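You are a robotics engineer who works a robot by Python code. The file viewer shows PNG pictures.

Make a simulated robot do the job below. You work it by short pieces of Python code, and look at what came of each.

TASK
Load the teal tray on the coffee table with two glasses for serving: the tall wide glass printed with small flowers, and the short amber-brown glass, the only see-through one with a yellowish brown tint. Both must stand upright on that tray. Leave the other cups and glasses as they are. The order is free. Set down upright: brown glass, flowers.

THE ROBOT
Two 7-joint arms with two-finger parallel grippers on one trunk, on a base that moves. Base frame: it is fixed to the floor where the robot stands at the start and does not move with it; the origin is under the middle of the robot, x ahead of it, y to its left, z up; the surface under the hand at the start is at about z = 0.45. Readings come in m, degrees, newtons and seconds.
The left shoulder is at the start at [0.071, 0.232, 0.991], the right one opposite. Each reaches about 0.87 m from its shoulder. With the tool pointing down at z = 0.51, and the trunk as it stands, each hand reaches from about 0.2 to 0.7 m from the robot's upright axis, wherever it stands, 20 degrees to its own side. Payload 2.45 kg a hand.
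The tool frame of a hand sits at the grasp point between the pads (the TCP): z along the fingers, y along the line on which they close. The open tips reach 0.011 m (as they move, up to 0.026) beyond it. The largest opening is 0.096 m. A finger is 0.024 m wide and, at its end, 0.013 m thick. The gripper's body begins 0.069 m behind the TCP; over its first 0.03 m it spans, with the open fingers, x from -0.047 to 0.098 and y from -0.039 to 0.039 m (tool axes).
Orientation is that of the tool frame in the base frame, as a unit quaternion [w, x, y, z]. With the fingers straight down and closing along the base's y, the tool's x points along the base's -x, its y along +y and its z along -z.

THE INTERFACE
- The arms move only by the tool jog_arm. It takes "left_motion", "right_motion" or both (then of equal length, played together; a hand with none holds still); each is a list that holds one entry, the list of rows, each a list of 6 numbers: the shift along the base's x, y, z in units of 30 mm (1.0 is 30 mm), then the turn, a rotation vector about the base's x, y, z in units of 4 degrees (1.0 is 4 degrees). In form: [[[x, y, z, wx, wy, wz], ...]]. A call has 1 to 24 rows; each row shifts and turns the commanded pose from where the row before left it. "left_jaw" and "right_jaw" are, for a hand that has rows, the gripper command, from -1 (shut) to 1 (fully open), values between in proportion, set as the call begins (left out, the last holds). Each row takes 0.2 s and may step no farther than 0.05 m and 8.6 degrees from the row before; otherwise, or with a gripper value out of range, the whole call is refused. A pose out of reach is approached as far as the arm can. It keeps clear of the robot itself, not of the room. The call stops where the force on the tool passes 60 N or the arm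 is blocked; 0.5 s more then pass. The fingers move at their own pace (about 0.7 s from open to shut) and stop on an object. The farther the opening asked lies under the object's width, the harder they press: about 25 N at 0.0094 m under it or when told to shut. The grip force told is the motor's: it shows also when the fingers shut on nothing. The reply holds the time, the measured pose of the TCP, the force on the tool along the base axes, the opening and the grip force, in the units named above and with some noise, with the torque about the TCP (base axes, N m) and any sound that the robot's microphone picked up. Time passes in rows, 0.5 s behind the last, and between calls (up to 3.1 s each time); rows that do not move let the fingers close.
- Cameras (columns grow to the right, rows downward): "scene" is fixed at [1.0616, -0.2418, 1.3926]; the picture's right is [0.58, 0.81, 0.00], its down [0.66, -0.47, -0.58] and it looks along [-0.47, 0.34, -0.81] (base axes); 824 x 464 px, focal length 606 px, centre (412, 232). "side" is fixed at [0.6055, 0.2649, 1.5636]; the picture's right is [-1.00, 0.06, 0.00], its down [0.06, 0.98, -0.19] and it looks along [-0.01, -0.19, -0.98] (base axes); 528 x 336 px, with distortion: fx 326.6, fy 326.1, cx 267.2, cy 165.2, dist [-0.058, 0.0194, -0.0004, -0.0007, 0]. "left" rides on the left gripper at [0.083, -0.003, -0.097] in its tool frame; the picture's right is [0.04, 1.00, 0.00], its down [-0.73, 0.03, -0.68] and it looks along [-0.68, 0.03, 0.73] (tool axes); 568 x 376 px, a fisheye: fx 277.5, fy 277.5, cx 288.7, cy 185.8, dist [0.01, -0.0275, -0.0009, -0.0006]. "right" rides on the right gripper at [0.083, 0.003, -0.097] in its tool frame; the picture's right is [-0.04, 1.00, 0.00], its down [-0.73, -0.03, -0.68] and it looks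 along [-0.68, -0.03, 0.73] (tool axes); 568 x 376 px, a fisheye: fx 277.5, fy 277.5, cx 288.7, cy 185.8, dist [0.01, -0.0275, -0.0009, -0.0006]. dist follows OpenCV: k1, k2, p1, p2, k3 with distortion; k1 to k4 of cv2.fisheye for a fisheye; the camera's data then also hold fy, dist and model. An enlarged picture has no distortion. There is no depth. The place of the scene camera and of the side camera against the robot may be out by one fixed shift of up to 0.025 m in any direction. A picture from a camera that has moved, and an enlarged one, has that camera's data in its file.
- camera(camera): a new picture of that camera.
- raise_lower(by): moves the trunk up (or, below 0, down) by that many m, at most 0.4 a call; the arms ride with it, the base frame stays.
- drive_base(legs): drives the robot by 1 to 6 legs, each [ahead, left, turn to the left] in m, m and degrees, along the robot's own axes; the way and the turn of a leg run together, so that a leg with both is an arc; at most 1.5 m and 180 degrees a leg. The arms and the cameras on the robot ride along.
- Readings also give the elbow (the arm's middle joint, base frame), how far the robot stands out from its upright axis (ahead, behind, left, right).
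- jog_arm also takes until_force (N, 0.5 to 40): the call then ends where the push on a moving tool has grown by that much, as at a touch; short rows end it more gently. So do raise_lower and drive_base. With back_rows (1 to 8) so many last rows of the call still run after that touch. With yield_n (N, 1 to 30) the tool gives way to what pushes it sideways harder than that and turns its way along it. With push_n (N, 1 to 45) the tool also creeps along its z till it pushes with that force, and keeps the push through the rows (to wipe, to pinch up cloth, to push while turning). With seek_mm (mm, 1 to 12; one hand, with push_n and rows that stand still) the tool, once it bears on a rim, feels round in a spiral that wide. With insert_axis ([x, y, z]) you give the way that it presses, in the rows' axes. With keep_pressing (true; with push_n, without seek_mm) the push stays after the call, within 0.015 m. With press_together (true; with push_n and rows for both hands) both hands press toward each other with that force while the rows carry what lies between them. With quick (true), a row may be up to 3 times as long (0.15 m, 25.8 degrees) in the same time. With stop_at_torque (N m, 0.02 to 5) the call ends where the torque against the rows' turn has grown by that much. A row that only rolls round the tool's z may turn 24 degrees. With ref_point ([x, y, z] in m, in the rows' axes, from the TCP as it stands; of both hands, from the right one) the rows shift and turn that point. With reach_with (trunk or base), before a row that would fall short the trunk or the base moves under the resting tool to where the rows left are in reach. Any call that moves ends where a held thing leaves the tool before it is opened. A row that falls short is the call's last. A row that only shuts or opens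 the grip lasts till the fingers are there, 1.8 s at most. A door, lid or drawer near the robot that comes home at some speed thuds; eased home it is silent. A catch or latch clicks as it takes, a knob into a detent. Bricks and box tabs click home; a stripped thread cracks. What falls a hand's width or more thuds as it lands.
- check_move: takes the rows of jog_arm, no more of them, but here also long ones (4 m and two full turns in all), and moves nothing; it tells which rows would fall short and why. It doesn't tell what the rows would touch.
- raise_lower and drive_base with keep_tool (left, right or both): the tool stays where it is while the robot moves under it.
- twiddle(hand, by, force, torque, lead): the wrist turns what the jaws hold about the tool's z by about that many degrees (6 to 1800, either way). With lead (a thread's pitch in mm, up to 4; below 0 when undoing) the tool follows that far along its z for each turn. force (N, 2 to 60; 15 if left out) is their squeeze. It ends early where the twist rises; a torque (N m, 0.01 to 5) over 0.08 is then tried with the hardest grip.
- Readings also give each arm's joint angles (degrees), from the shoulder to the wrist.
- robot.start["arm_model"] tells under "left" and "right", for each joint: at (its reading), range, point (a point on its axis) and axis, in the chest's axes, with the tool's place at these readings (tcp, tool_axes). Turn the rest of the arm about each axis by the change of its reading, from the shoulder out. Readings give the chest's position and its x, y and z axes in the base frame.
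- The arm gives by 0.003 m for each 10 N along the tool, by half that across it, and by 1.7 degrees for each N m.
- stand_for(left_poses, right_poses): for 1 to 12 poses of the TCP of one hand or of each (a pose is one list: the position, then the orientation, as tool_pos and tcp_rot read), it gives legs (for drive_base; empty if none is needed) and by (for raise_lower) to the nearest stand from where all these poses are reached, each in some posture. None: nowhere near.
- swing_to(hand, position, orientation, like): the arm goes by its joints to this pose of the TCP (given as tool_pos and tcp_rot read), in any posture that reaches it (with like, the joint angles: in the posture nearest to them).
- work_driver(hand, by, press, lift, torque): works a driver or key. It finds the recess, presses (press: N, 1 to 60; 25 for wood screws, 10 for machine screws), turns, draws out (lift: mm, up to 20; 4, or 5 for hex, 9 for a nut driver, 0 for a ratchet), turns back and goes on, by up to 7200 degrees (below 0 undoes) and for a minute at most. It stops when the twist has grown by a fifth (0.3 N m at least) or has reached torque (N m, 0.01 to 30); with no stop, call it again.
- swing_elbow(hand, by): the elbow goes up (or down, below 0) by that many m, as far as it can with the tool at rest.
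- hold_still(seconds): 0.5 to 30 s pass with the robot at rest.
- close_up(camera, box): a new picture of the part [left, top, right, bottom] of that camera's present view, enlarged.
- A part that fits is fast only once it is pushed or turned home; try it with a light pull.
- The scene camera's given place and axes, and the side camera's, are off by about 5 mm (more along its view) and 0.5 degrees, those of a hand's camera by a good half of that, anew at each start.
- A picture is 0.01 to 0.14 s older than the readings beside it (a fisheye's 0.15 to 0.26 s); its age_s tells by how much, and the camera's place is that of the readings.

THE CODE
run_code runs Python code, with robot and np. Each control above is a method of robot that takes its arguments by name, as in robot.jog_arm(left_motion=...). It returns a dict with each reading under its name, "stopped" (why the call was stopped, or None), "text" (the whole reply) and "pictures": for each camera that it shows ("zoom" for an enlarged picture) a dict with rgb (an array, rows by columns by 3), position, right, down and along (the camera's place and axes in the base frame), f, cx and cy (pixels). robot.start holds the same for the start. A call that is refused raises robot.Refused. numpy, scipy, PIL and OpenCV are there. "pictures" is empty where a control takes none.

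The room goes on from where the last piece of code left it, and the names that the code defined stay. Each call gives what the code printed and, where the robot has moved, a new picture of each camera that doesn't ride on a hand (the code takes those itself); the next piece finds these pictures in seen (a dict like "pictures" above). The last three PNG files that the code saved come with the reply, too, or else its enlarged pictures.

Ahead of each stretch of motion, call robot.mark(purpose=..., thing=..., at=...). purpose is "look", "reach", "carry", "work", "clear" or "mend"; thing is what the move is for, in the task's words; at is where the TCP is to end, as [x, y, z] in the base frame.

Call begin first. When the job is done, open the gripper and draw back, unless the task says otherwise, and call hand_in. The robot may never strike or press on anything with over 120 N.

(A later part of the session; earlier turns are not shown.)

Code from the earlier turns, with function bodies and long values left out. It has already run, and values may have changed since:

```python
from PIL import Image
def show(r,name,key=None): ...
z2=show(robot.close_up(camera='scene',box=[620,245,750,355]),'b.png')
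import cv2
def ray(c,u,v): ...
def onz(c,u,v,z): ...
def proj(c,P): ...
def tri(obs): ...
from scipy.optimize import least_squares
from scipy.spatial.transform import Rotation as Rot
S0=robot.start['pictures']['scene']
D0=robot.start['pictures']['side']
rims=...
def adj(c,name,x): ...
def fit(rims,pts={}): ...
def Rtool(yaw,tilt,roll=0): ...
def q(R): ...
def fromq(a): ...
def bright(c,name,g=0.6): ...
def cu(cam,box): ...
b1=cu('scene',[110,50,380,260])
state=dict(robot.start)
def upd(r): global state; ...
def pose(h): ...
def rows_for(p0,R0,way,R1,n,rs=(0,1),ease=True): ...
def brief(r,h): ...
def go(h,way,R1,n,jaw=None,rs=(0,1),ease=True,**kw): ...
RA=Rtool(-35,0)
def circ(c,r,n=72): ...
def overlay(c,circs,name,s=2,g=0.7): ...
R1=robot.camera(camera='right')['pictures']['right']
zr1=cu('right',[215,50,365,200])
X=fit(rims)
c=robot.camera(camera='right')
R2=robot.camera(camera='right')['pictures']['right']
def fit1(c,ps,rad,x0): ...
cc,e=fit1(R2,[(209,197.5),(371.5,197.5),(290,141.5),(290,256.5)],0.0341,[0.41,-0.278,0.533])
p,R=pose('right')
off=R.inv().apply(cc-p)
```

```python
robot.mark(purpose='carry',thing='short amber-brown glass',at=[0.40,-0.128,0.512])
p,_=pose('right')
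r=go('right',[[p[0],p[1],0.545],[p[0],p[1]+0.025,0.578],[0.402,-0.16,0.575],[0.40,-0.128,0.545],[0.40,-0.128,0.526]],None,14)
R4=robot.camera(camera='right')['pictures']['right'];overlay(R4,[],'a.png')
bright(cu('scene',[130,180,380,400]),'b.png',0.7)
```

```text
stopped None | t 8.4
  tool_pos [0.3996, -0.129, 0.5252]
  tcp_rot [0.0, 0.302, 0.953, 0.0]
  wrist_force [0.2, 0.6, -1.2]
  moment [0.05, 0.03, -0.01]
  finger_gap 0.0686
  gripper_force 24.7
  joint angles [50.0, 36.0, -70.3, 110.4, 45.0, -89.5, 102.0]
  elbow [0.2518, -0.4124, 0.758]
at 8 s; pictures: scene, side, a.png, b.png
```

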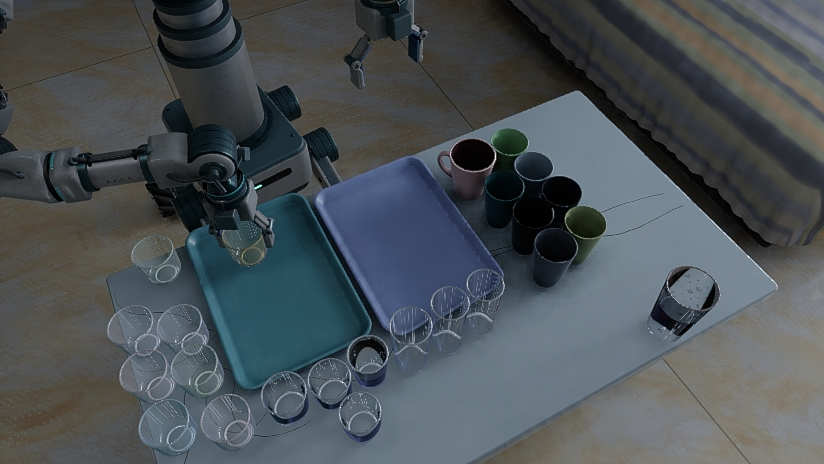

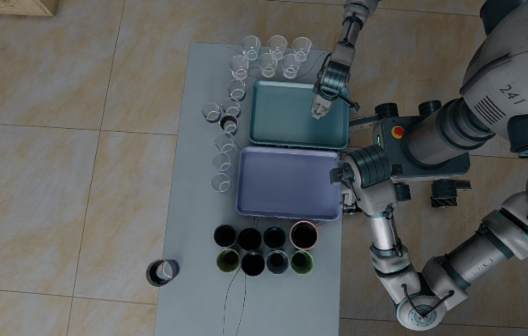

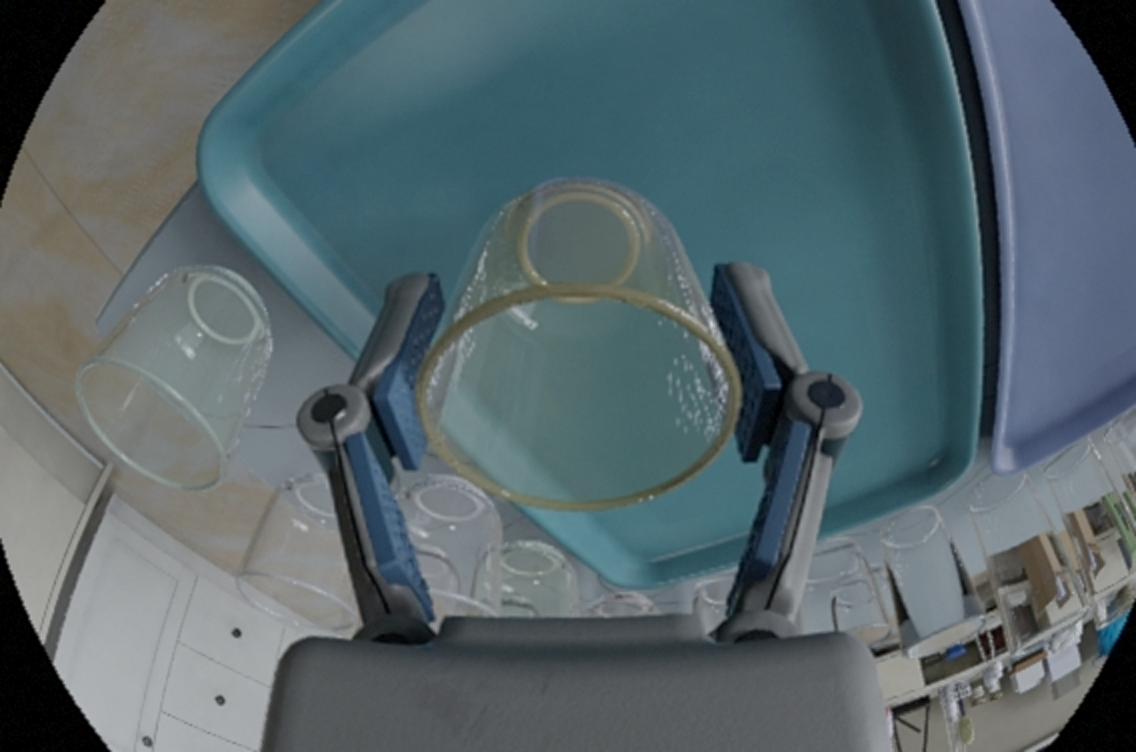

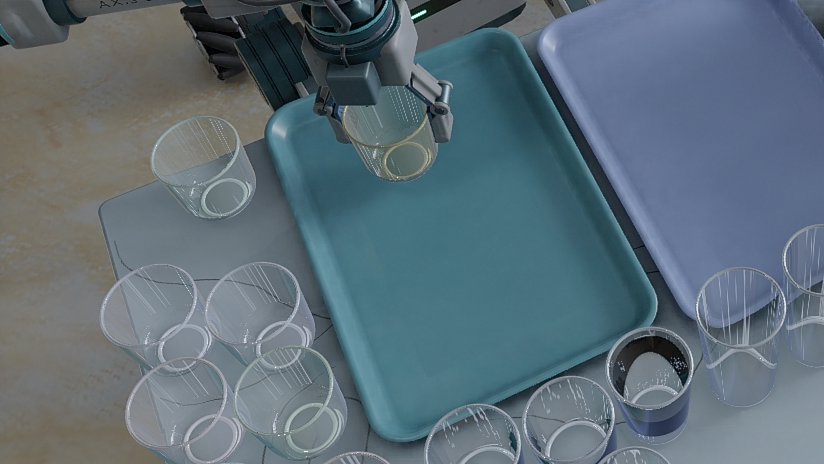

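```python
r=upd(robot.jog_arm(right_motion=[[[0,0,-0.0025/0.03,0,0,0]]*8],until_force=3));brief(r,'right');print(r['text'])
```

```text
stopped stopped in row 8 (right hand): the force on the tool changed by as much as was asked; the commanded pose now lies on the row's line, as far along as the tool got | t 10.4
  tool_pos [0.4027, -0.1291, 0.5115]
  tcp_rot [0.0, 0.302, 0.953, -0.001]
  wrist_force [1.0, 0.4, -1.5]
  moment [-0.03, 0.02, -0.03]
  finger_gap 0.0686
  gripper_force 24.5
  joint angles [49.2, 35.4, -70.7, 108.2, 44.1, -87.8, 101.0]
  elbow [0.2485, -0.4074, 0.7522]
t: 10.4
left_tool_pos: [0.4201, 0.1675, 0.7629]
left_tcp_rot: [-0.002, 0.0, 1.0, 0.0]
left_wrist_force: [-0.7, 0.0, 0.3]
left_moment: [0.0, -0.03, -0.02]
left_finger_gap: 0.0958
left_gripper_force: 0.2
left_joint angles: [68.4, 40.4, -51.9, 126.7, 74.7, -115.4, 73.7]
left_elbow: [0.3056, 0.4371, 0.8467]
right_tool_pos: [0.4027, -0.1291, 0.5115]
right_tcp_rot: [0.0, 0.302, 0.953, -0.001]
right_wrist_force: [1.0, 0.4, -1.5]
right_moment: [-0.03, 0.02, -0.03]
right_finger_gap: 0.0686
right_gripper_force: 24.5
right_joint angles: [49.2, 35.4, -70.7, 108.2, 44.1, -87.8, 101.0]
right_elbow: [0.2485, -0.4074, 0.7522]
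right joints allow a turn about the tool's z of: [140.0, -310.0]
trunk travel left (down, up): [-0.163, 0.404]
robot x, y, heading: [0.0013, -0.0008, -0.2]
stands out: [0.467, 0.275, 0.515, 0.48]
chest position: [0.0554, -0.0006, 0.9947]
chest axes: [[0.9682, -0.0001, -0.2504], [0.0, 1.0, -0.0002], [0.2504, 0.0002, 0.9682]]
stopped in row 8 (right hand): the force on the tool changed by as much as was asked; the commanded pose now lies on the row's line, as far along as the tool got
at 10 s; pictures: scene, side
```

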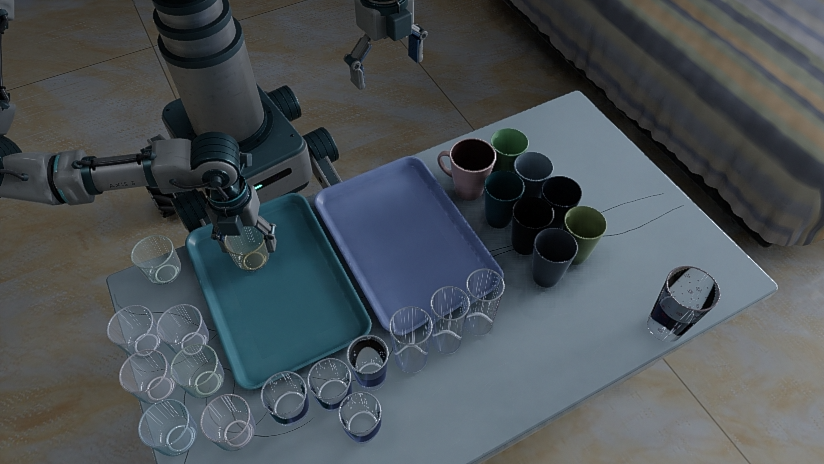

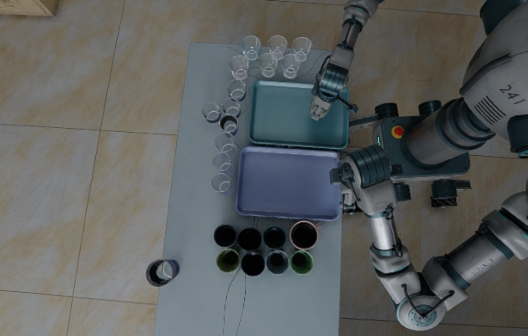

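```python
robot.mark(purpose='clear',thing='short amber-brown glass',at=[0.37,-0.29,0.77])
p,R=pose('right')
rw=[[0]*6]*3+rows_for(p,R,[[p[0],p[1],0.58],[0.395,-0.17,0.68],[0.37,-0.29,0.77]],None,11)
r=upd(robot.jog_arm(right_motion=[rw],right_jaw=1));brief(r,'right');print(r['stands out'])
bright(cu('scene',[130,180,380,400]),'b.png',0.7)
```

```text
stopped None | t 14.1
  tool_pos [0.3685, -0.2892, 0.7706]
  tcp_rot [0.0, 0.302, 0.953, 0.001]
  wrist_force [-0.2, 0.4, -0.6]
  moment [0.02, -0.03, 0.01]
  finger_gap 0.0957
  gripper_force 0.1
  joint angles [68.7, 71.5, -52.9, 137.2, 84.7, -99.6, 96.9]
  elbow [0.1891, -0.5488, 0.9284]
[0.467, 0.275, 0.514, 0.624]
at 14 s; pictures: scene, side, b.png
```

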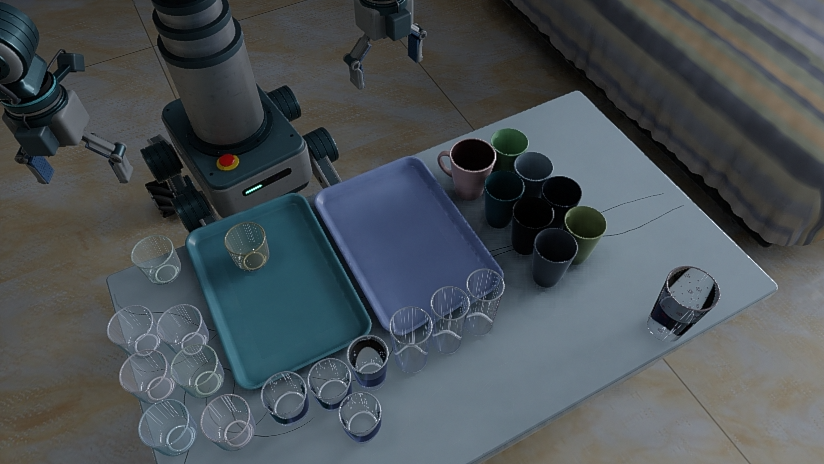

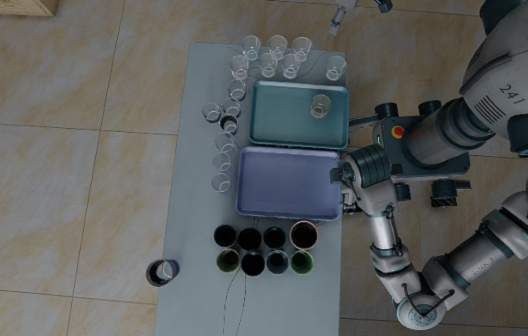

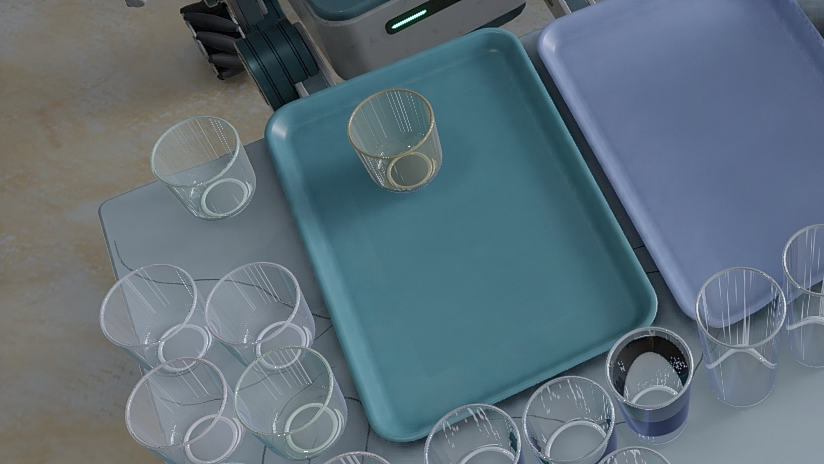

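```python
S=adj(S0,'scene',X);D=adj(D0,'side',X)
e1=cu('scene',[290,110,370,200]);e2=cu('scene',[135,130,235,240]);e3=cu('side',[325,85,415,145])
bright(e1,'a.png');bright(e2,'b.png');bright(cu('scene',[440,260,824,464]),'c.png')
def ony(c,u,v,y):
    d=ray(c,u,v);p=np.array(c['position']);return p+d*(y-p[1])/d[1]
B1=adj(b1,'scene',X)
for y in (0.11,0.12,0.13): print(y,ony(B1,570,243,y).round(3),ony(B1,600,302,y).round(3))
for z in (0.05,0.08,0.12): print('wheels',onz(D,353,209,z).round(3),onz(D,363,208,z).round(3),onz(D,444,204,z).round(3),onz(D,457,203,z).round(3))
for z in (0.25,0.3,0.35): print('rear knee',onz(D,471,184,z).round(3))
print('tall glasses',[tri([(S,*a),(D,*b)])[0].round(3) for a,b in [((411,324),(225,142)),((450,303),(222,161)),((486,284),(220,181)),((586,222),(228,261)),((555,245),(225,236)),((473,154),(303,235))]])
```

```text
0.11 [0.198 0.11  0.398] [0.246 0.11  0.354]
0.12 [0.174 0.12  0.37 ] [0.223 0.12  0.325]
0.13 [0.15  0.13  0.342] [0.2   0.13  0.296]
wheels [0.208 0.2   0.05 ] [0.161 0.198 0.05 ] [-0.223  0.205  0.05 ] [-0.286  0.204  0.05 ]
wheels [0.216 0.201 0.08 ] [0.17 0.2  0.08] [-0.206  0.206  0.08 ] [-0.268  0.205  0.08 ]
wheels [0.226 0.203 0.12 ] [0.182 0.202 0.12 ] [-0.184  0.208  0.12 ] [-0.244  0.207  0.12 ]
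rear knee [-0.24   0.139  0.25 ]
rear knee [-0.207  0.144  0.3  ]
rear knee [-0.175  0.149  0.35 ]
tall glasses [array([ 0.719, -0.005,  0.579]), array([0.729, 0.058, 0.591]), array([0.737, 0.119, 0.596]), array([0.726, 0.354, 0.558]), array([0.731, 0.279, 0.557]), array([0.499, 0.29 , 0.567])]
at 14 s; pictures: a.png, b.png, c.png
```

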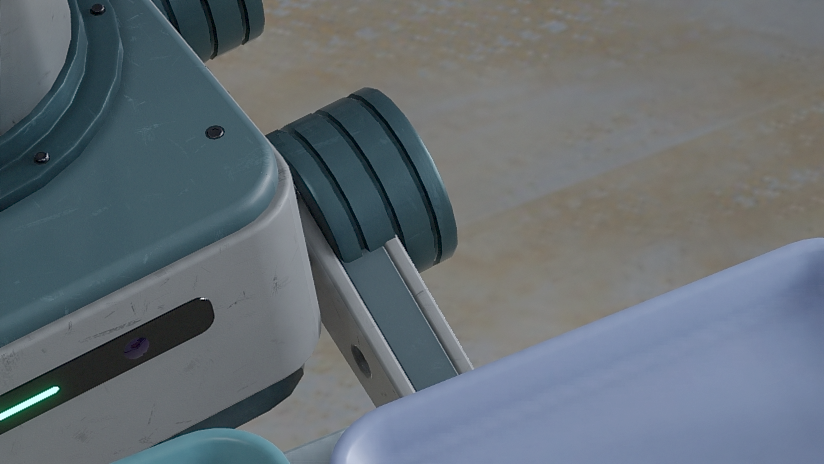

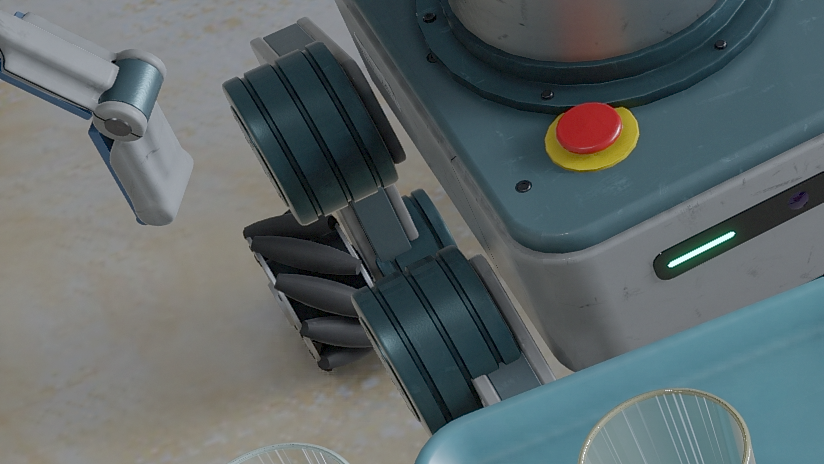

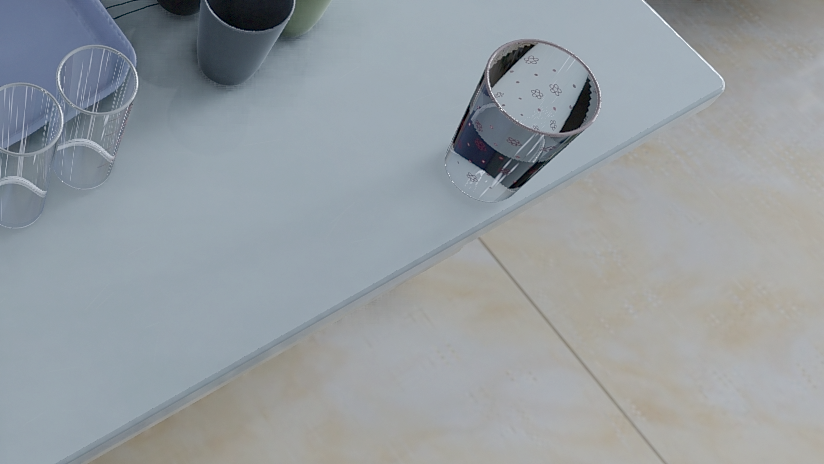

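```python
nrm=np.array([0.992,-0.128]);tan=np.array([0.128,0.992])
bxy=-0.03*nrm+0.36*tan;hd=-65.
def R2d(a):a=np.radians(a);return np.array([[np.cos(a),-np.sin(a)],[np.sin(a),np.cos(a)]])
x0,y0,h0=state['robot x, y, heading'];turn=hd-h0
v=R2d(-h0-turn/2)@(bxy-[x0,y0])/np.sinc(np.radians(turn/2)/np.pi);print(bxy,v,turn)
for s in np.linspace(0,1,9):
    b=np.array([x0,y0])+R2d(h0+turn*s/2)@v*s*np.sinc(np.radians(turn*s/2)/np.pi)
    print(round(s,2),b.round(3),max((b+R2d(h0+turn*s)@[a,c])@nrm for a in(-.275,.275) for c in(-.21,.21)).round(3))
print('floor seen',[onz(S,*p,0).round(2) for p in[(0,0),(130,0),(300,0),(0,200)]])
G=np.array([0.921,0.375,0.555]);RG=Rtool(-3,27);RP=Rtool(-50,27);PL=np.array([0.53,-0.125,0.559])
def loc(P):return np.r_[R2d(-hd)@(np.array(P[:2])-bxy),P[2]]
Rz=Rot.from_euler('z',-hd,degrees=True)
pl,Rl=pose('left');pre=G+[-0.02,0,0.085]
rw=rows_for(pl,Rl,[loc(pre)],Rz*RG,8,ease=False)+rows_for(loc(pre),Rz*RG,[loc(G)],None,2)+rows_for(loc(G),Rz*RG,[loc(G+[0,0,0.2])],None,3)+rows_for(loc(G+[0,0,0.2]),Rz*RG,[loc(PL+[0,0,0.2])],Rz*RP,7,ease=False)+rows_for(loc(PL+[0,0,0.2]),Rz*RP,[loc(PL)],None,3)
print(robot.check_move(left_motion=[rw])['text'])
```

```text
[0.01632 0.36096] [-0.19234037  0.33017569] -64.8
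0.0 [ 0.001 -0.001] 0.3
0.12 [-0.02   0.042] 0.254
0.25 [-0.034  0.088] 0.259
0.38 [-0.042  0.135] 0.266
0.5 [-0.044  0.182] 0.272
0.62 [-0.038  0.23 ] 0.278
0.75 [-0.026  0.276] 0.284
0.88 [-0.008  0.32 ] 0.289
1.0 [0.016 0.361] 0.295
floor seen [array([-1.59, -0.32,  0.  ]), array([-1.29,  0.09,  0.  ]), array([-0.91,  0.62,  0.  ]), array([-0.55, -0.58,  0.  ])]
every row is in reach
at 14 s; pictures: scene, side
```

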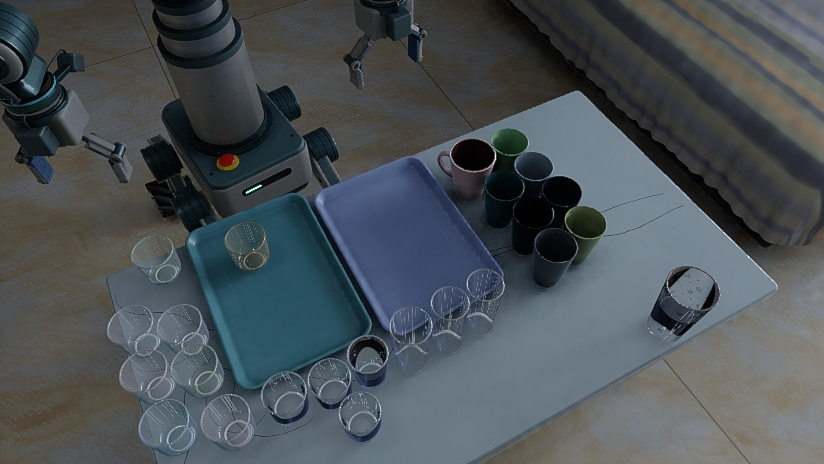

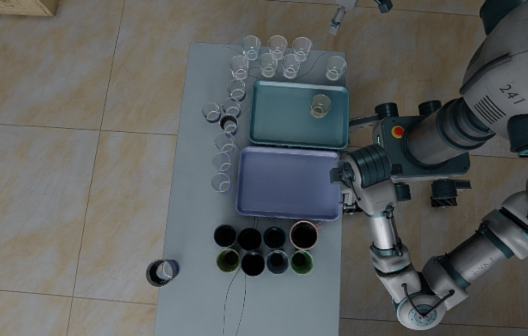

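```python
robot.mark(purpose='reach',thing='tall wide glass printed with small flowers',at=[float(a) for a in G])
r=upd(robot.drive_base(legs=[[float(v[0]),float(v[1]),float(turn)]]));print(r['text'])
L1=robot.camera(camera='left')['pictures']['left'];overlay(L1,[X[31:35],[0.4045,-0.1295,0.533,0.034]],'a.png')
R5=robot.camera(camera='right')['pictures']['right'];overlay(R5,[],'b.png')
```

```text
t: 17.2
left_tool_pos: [0.3423, 0.0493, 0.7638]
left_tcp_rot: [0.0, 0.541, 0.841, 0.001]
left_wrist_force: [0.1, 0.5, 0.3]
left_moment: [-0.01, 0.0, 0.01]
left_finger_gap: 0.0958
left_gripper_force: 0.0
left_joint angles: [68.5, 40.3, -51.8, 126.6, 74.7, -115.5, 73.7]
left_elbow: [0.5414, 0.2614, 0.8432]
right_tool_pos: [-0.093, -0.0938, 0.7706]
right_tcp_rot: [0.0, 0.77, 0.638, -0.001]
right_wrist_force: [0.4, 0.5, -0.1]
right_moment: [-0.02, 0.01, 0.01]
right_finger_gap: 0.0957
right_gripper_force: 0.2
right_joint angles: [68.7, 71.3, -53.0, 137.2, 84.6, -99.8, 97.0]
right_elbow: [-0.4068, -0.0389, 0.9268]
trunk travel left (down, up): [-0.162, 0.404]
robot x, y, heading: [0.0163, 0.3622, -65.7]
stands out: [0.467, 0.29, 0.516, 0.621]
chest position: [0.0404, 0.3096, 0.9932]
chest axes: [[0.4013, -0.8811, -0.2503], [0.9099, 0.4149, -0.0017], [0.1054, -0.2271, 0.9682]]
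cut short: leg 1
at 17 s; pictures: scene, side, a.png, b.png
```

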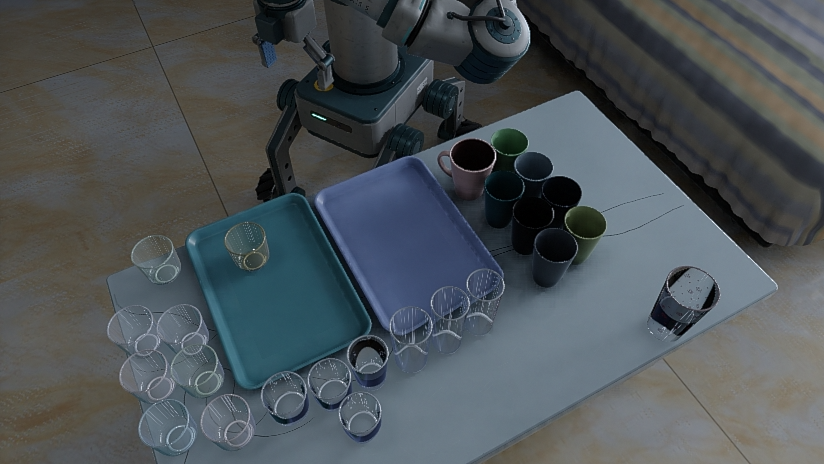

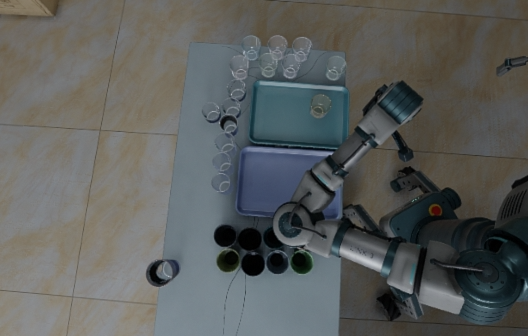

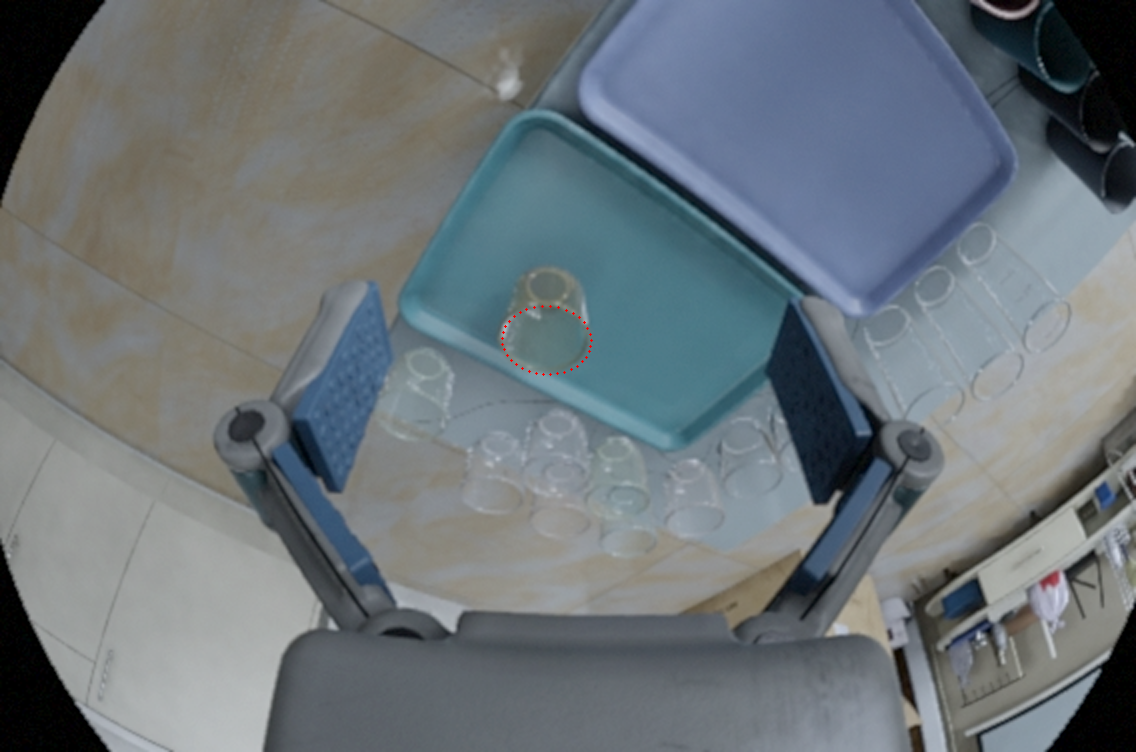

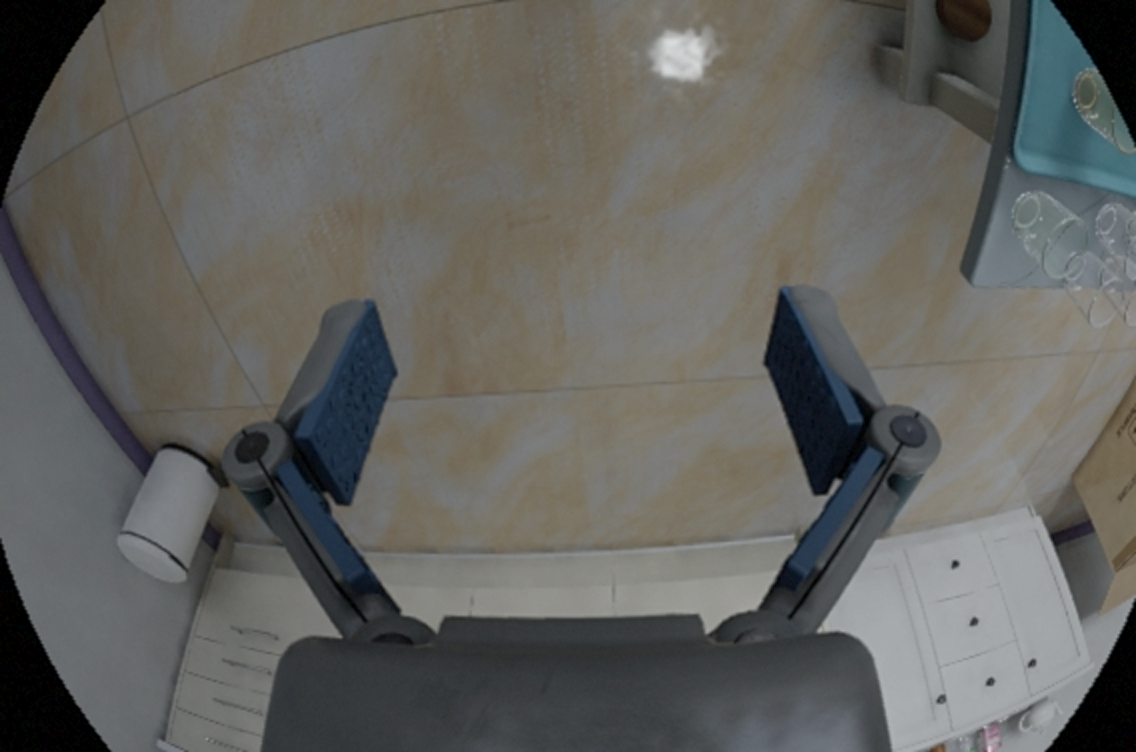

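```python
print(r['stopped'],[k for k in r if k not in robot.start])
S1=robot.camera(camera='scene')['pictures']['scene']
df=np.abs(cv2.GaussianBlur(S1['rgb'],(3,3),0).astype(float)-cv2.GaussianBlur(S0['rgb'],(3,3),0)).max(2)
Image.fromarray(np.clip(df*5,0,255).astype(np.uint8)).save('a.png')
z2b=cu('scene',[620,245,750,355])
g=lambda c:cv2.cvtColor(c['rgb'],cv2.COLOR_RGB2GRAY).astype(np.float32)
print('shift px',cv2.phaseCorrelate(g(z2),g(z2b)))
bright(cu('side',[310,170,470,330]),'b.png')
pl,Rl=pose('left')
rw=rows_for(pl,Rl,[[0.72,0.29,0.73],pre],RG,18)+rows_for(pre,RG,[G],None,4)
print(np.linalg.norm(np.array(rw)[:,:3],axis=1).max()*0.03,np.linalg.norm(np.array(rw)[:,3:],axis=1).max()*4)
print(robot.check_move(left_motion=[rw])['text'])
```

```text
None ['cut short']
shift px ((0.0042105869191004786, -0.009860634976178062), 0.9936492048663857)
0.04969809031989879 5.125146206156911
every row is in reach
at 17 s; pictures: scene, side, a.png, b.png
```

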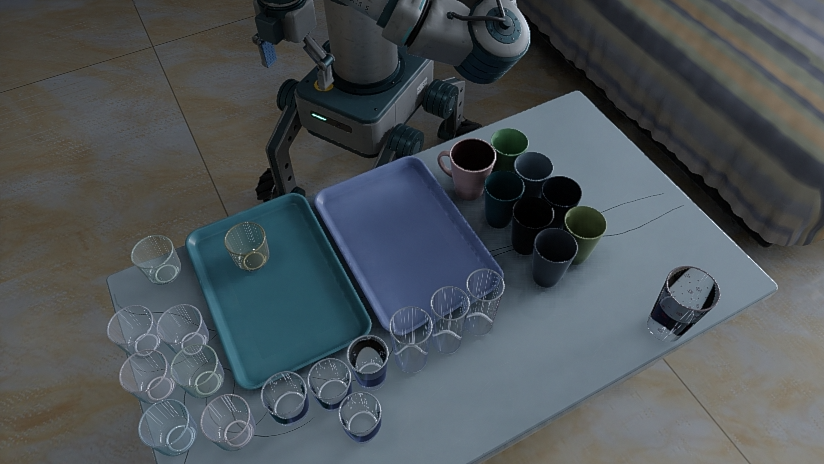

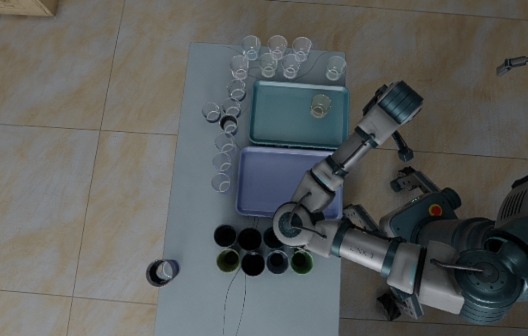

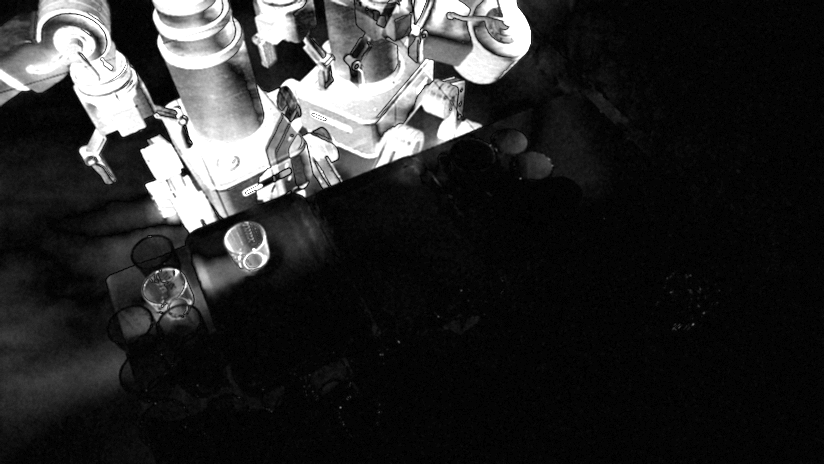

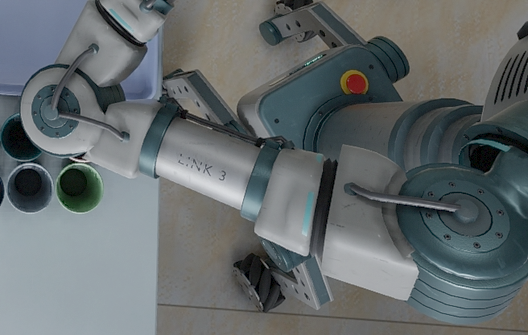

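```python
robot.mark(purpose='reach',thing='tall wide glass printed with small flowers',at=[float(a) for a in G])
r=go('left',[[0.72,0.29,0.73],pre],RG,20)
L2=robot.camera(camera='left')['pictures']['left'];overlay(L2,[X[31:35]],'a.png')
uv=proj(L2,circ(X[31:34],0.04));bx=[int(uv[:,0].min()-20),max(0,int(uv[:,1].min()-40)),int(uv[:,0].max()+20),int(uv[:,1].max()+20)]
zl2=cu('left',bx);bright(zl2,'b.png',0.7)
```

```text
stopped None | t 22.4
  tool_pos [0.9, 0.3761, 0.6401]
  tcp_rot [0.233, 0.024, 0.972, -0.006]
  wrist_force [-0.3, 0.7, 0.0]
  moment [0.01, 0.01, -0.02]
  finger_gap 0.0958
  gripper_force 0.0
  joint angles [52.8, 93.9, -75.2, 71.1, 81.2, -37.1, 53.3]
  elbow [0.575, 0.5276, 0.9926]
at 22 s; pictures: scene, side, a.png, b.png
```

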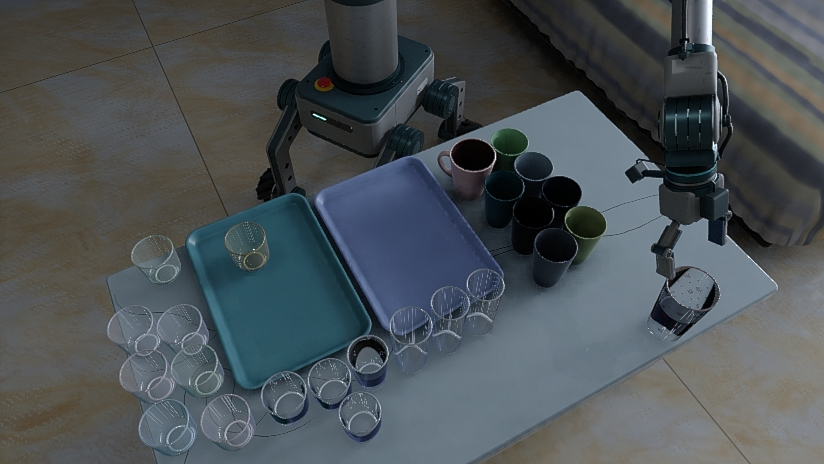

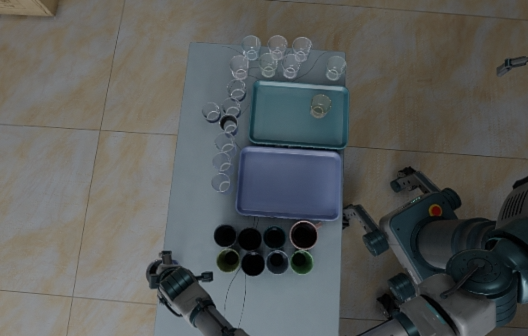

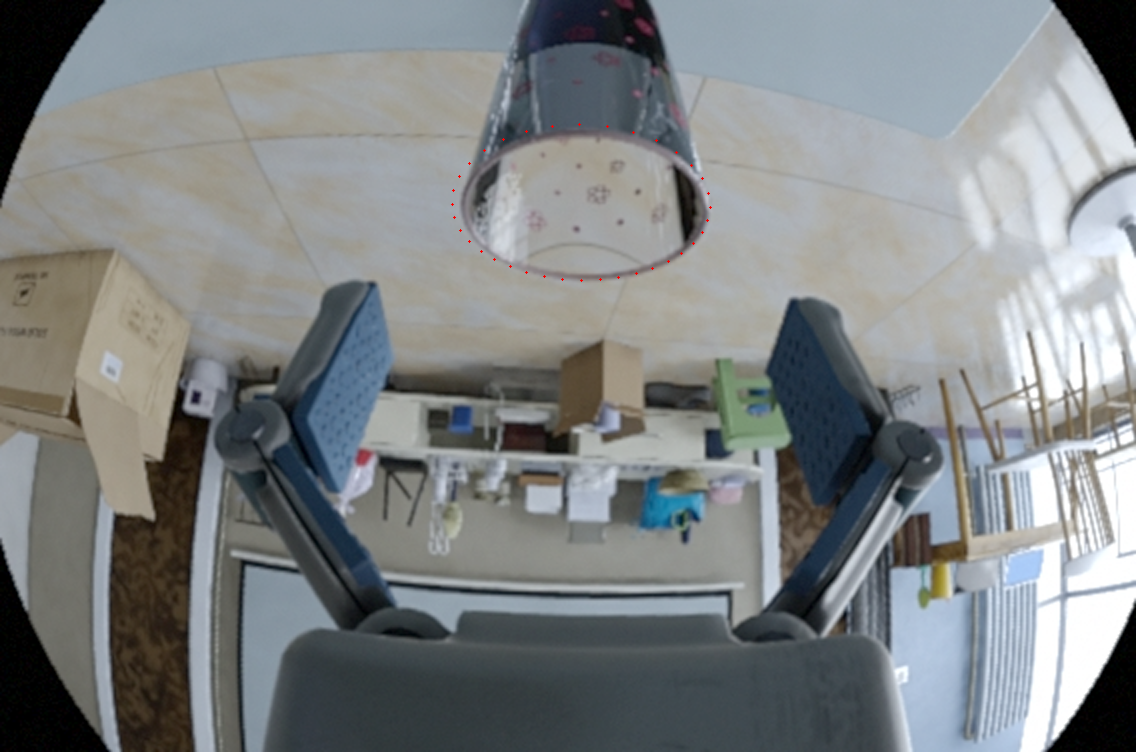

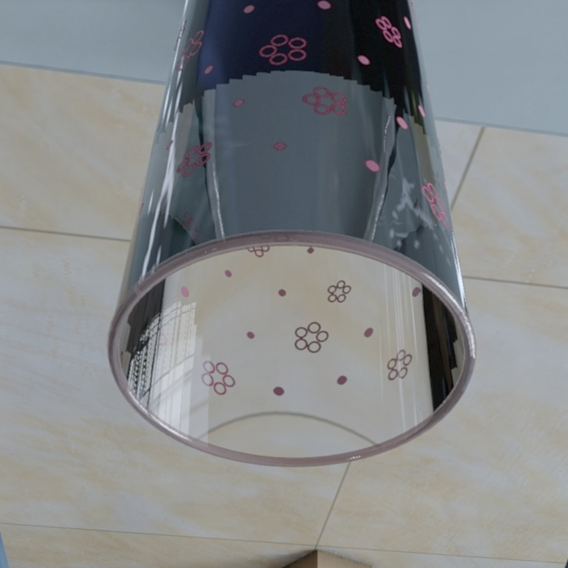

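```python
ps=[(108,348),(288,230),(476,355),(293,467)]
for rad in (0.039,0.0397,0.0404): print(rad,fit1(zl2,ps,rad,[0.92,0.375,0.585]))
rims['flower'].append(('left',zl2,ps));rims['amber'].append(('right',R2,[(209,197.5),(371.5,197.5),(290,141.5),(290,256.5)]))
X=fit(rims)
p,R=pose('left');print(zl2['position'],p+R.apply([0.083,-0.003,-0.097]))
```

```text
0.039 (array([0.92267952, 0.37678599, 0.58628779]), array([-0.0004053 ,  0.00047528, -0.00039962,  0.00031303]))
0.0397 (array([0.92520992, 0.37676599, 0.58443347]), array([-0.00041258,  0.00048381, -0.00040679,  0.00031865]))
0.0404 (array([0.92774033, 0.376746  , 0.58257915]), array([-0.00041985,  0.00049234, -0.00041396,  0.00032427]))
cost 757.953189388293 shift [-0.0938 -0.007  -0.0531]
[[-0.0176  0.0116  0.0064  0.0394 -0.0004  0.0272]
 [ 0.0109 -0.0121 -0.0102 -0.0079 -0.0254  0.0119]
 [ 0.0076 -0.0071 -0.0082  0.0264 -0.0489  0.0118]
 [-0.0052  0.0073  0.0095  0.0246  0.0275  0.0041]]
amber [ 0.3807 -0.2508  0.5911  0.0286] [0.0022 0.0022 0.0024 0.0002]
flower [0.818  0.3364 0.663  0.0349] [0.0028 0.0021 0.0025 0.0003]
g1 [ 0.3175 -0.2446  0.5976  0.0298] [0.0024 0.0023 0.0028 0.0004]
g3 [ 0.449  -0.2573  0.5902  0.0301] [0.0022 0.0023 0.0025 0.0003]
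g4 [ 0.4126 -0.3129  0.5891  0.03  ] [0.0023 0.0024 0.0026 0.0003]
[0.7817 0.3779 0.6896] [0.78203981 0.37896215 0.6889283 ]
at 22 s; pictures: none, as the robot has not moved
```

```python
G=np.array([0.924,0.3768,0.556])
r=go('left',[[0.918,0.3768,0.595],G],RG,8)
L3=robot.camera(camera='left')['pictures']['left'];overlay(L3,[[0.924,0.3768,0.585,0.0394]],'a.png')
bright(cu('scene',[580,190,780,360]),'b.png',0.7)
```

```text
stopped None | t 24.4
  tool_pos [0.9246, 0.3752, 0.5563]
  tcp_rot [0.232, 0.025, 0.972, -0.007]
  wrist_force [0.6, 1.1, 0.1]
  moment [-0.01, 0.0, -0.01]
  finger_gap 0.0958
  gripper_force 0.1
  joint angles [48.5, 79.4, -75.5, 49.9, 90.3, -30.7, 41.0]
  elbow [0.5817, 0.4766, 0.9208]
at 24 s; pictures: scene, side, a.png, b.png
```

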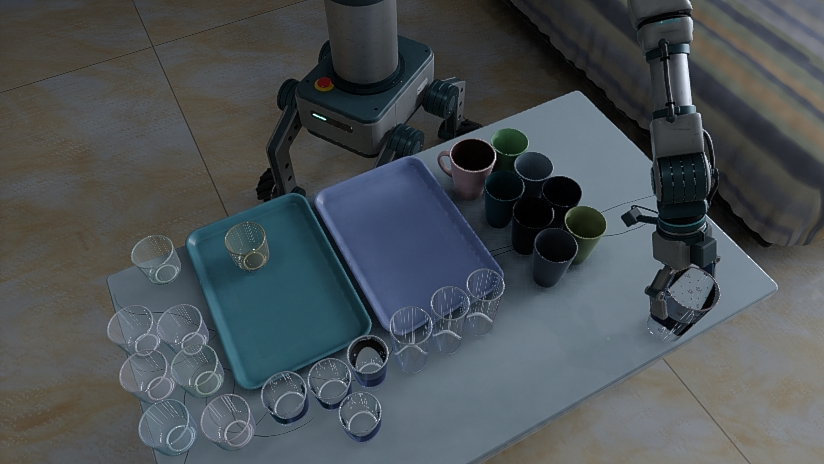

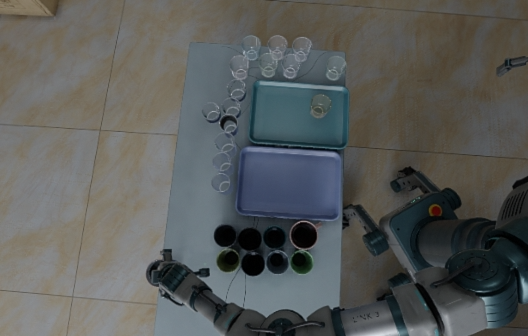

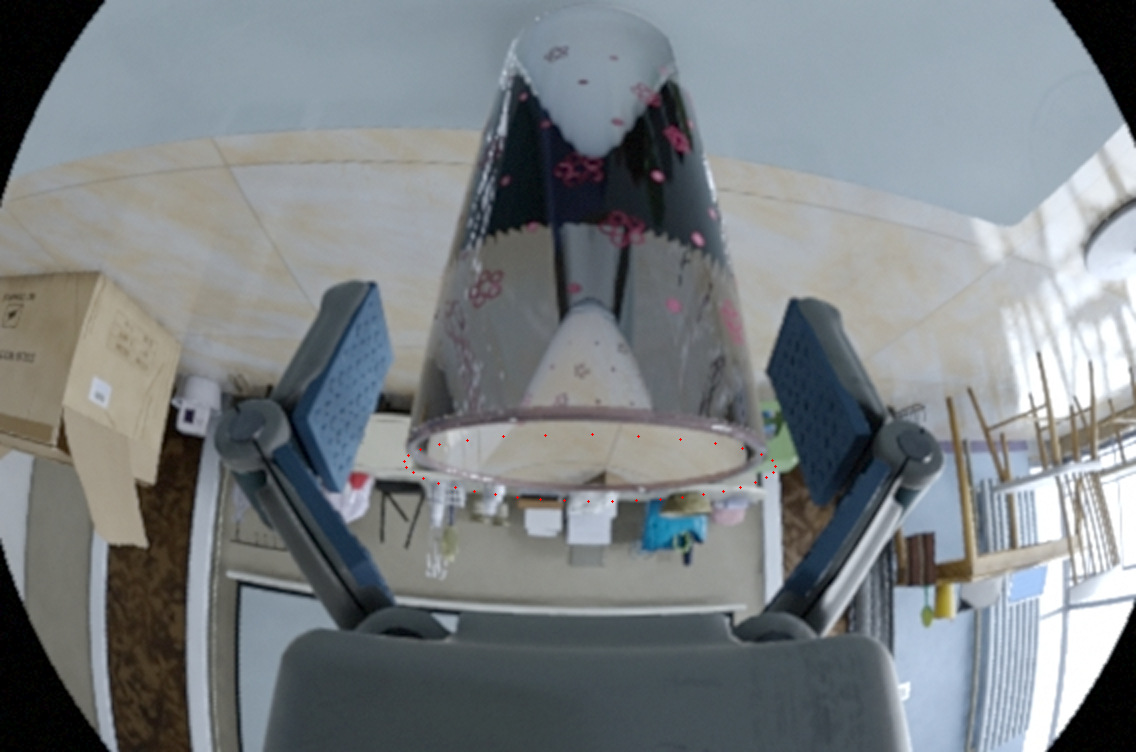

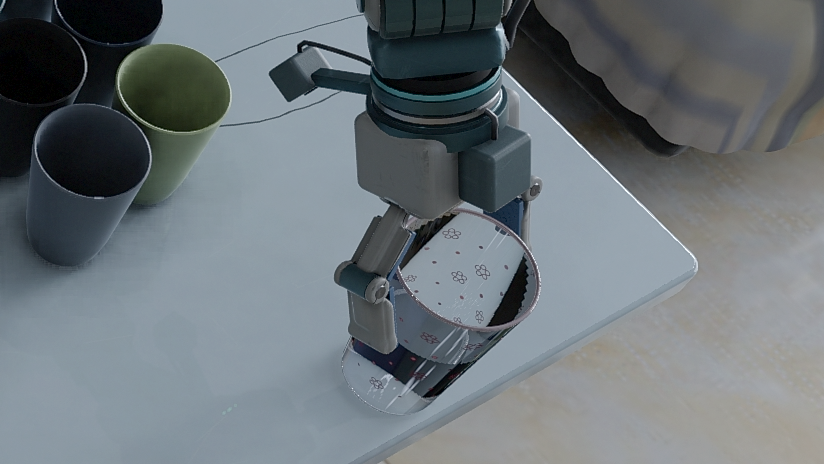

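```python
r=upd(robot.jog_arm(left_motion=[[[0]*6]],left_jaw=2*0.060/0.096-1));brief(r,'left')
L4=robot.camera(camera='left')['pictures']['left'];overlay(L4,[],'a.png')
bright(cu('scene',[580,190,780,360]),'b.png',0.7)
pg,Rg=pose('left')
dR=Rot.from_euler('z',-45,degrees=True)
PL=np.array([0.53,-0.13,pg[2]+0.003])
way=[[pg[0],pg[1],0.61],[0.895,0.335,0.735],[0.73,0.13,0.77],[0.555,-0.095,0.73],[PL[0],PL[1],0.63],PL+[0,0,0.014]]
rw=rows_for(pg,Rg,way,dR*Rg,24,rs=(0.12,0.85))
print(np.linalg.norm(np.array(rw)[:,:3],axis=1).round(2)*0.03)
print(robot.check_move(left_motion=[rw])['text'])
```

```text
stopped None | t 25.3
  tool_pos [0.9247, 0.3751, 0.5568]
  tcp_rot [0.23, 0.028, 0.973, -0.008]
  wrist_force [0.1, 0.1, 0.1]
  moment [0.04, -0.01, 0.0]
  finger_gap 0.0758
  gripper_force 23.8
  joint angles [48.5, 79.5, -75.3, 49.9, 90.8, -30.7, 40.0]
  elbow [0.5817, 0.4766, 0.9208]
[0.0159 0.0207 0.0252 0.0342 0.0411 0.0387 0.0276 0.0366 0.048  0.0558
 0.0585 0.0552 0.0546 0.0579 0.0561 0.0501 0.0408 0.0297 0.0321 0.0399
 0.0339 0.0252 0.0207 0.0162]
every row is in reach
at 25 s; pictures: scene, side, a.png, b.png
```

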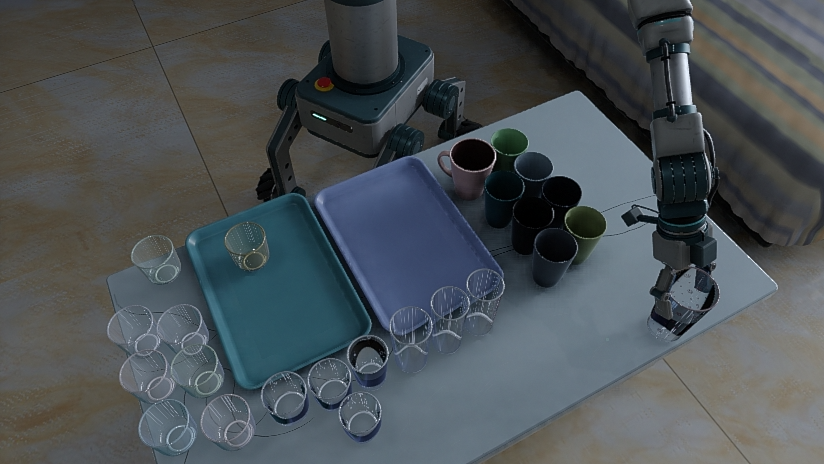

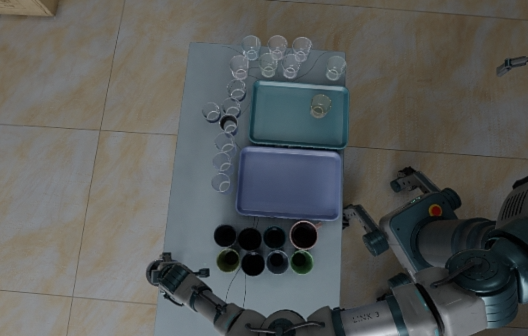

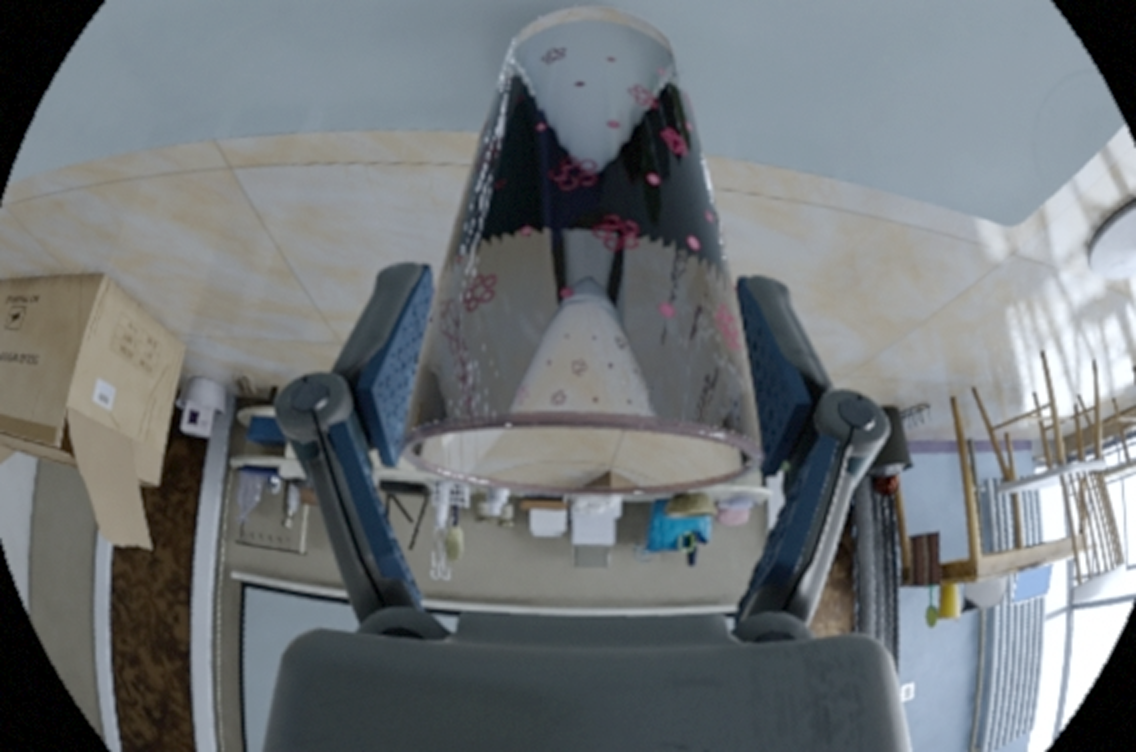

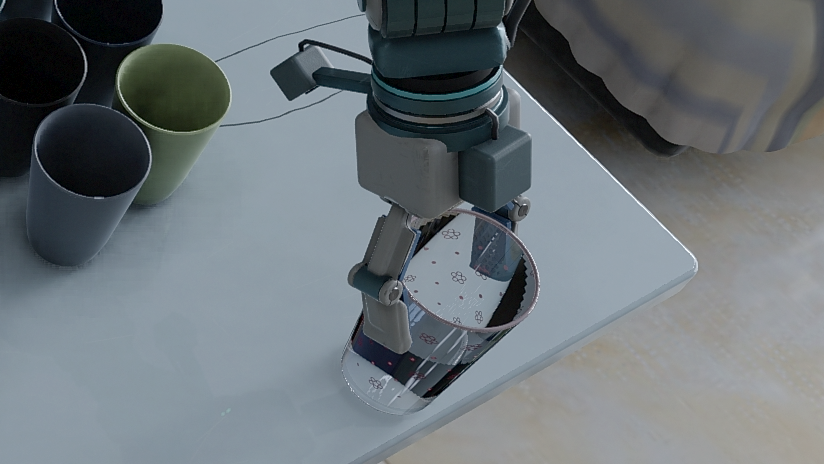

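```python
robot.mark(purpose='carry',thing='tall wide glass printed with small flowers',at=[float(a) for a in PL])
r=go('left',[[pg[0]-0.003,pg[1],0.625]],None,5)
L5=robot.camera(camera='left')['pictures']['left'];overlay(L5,[],'a.png')
bright(cu('scene',[600,170,800,340]),'b.png',0.7)
```

```text
stopped None | t 26.8
  tool_pos [0.9204, 0.3754, 0.6247]
  tcp_rot [0.23, 0.028, 0.973, -0.008]
  wrist_force [0.3, 0.2, -2.1]
  moment [0.01, 0.07, 0.0]
  finger_gap 0.0758
  gripper_force 24.4
  joint angles [51.0, 89.3, -72.8, 62.4, 85.9, -36.7, 45.4]
  elbow [0.5798, 0.5124, 0.9699]
at 27 s; pictures: scene, side, a.png, b.png
```

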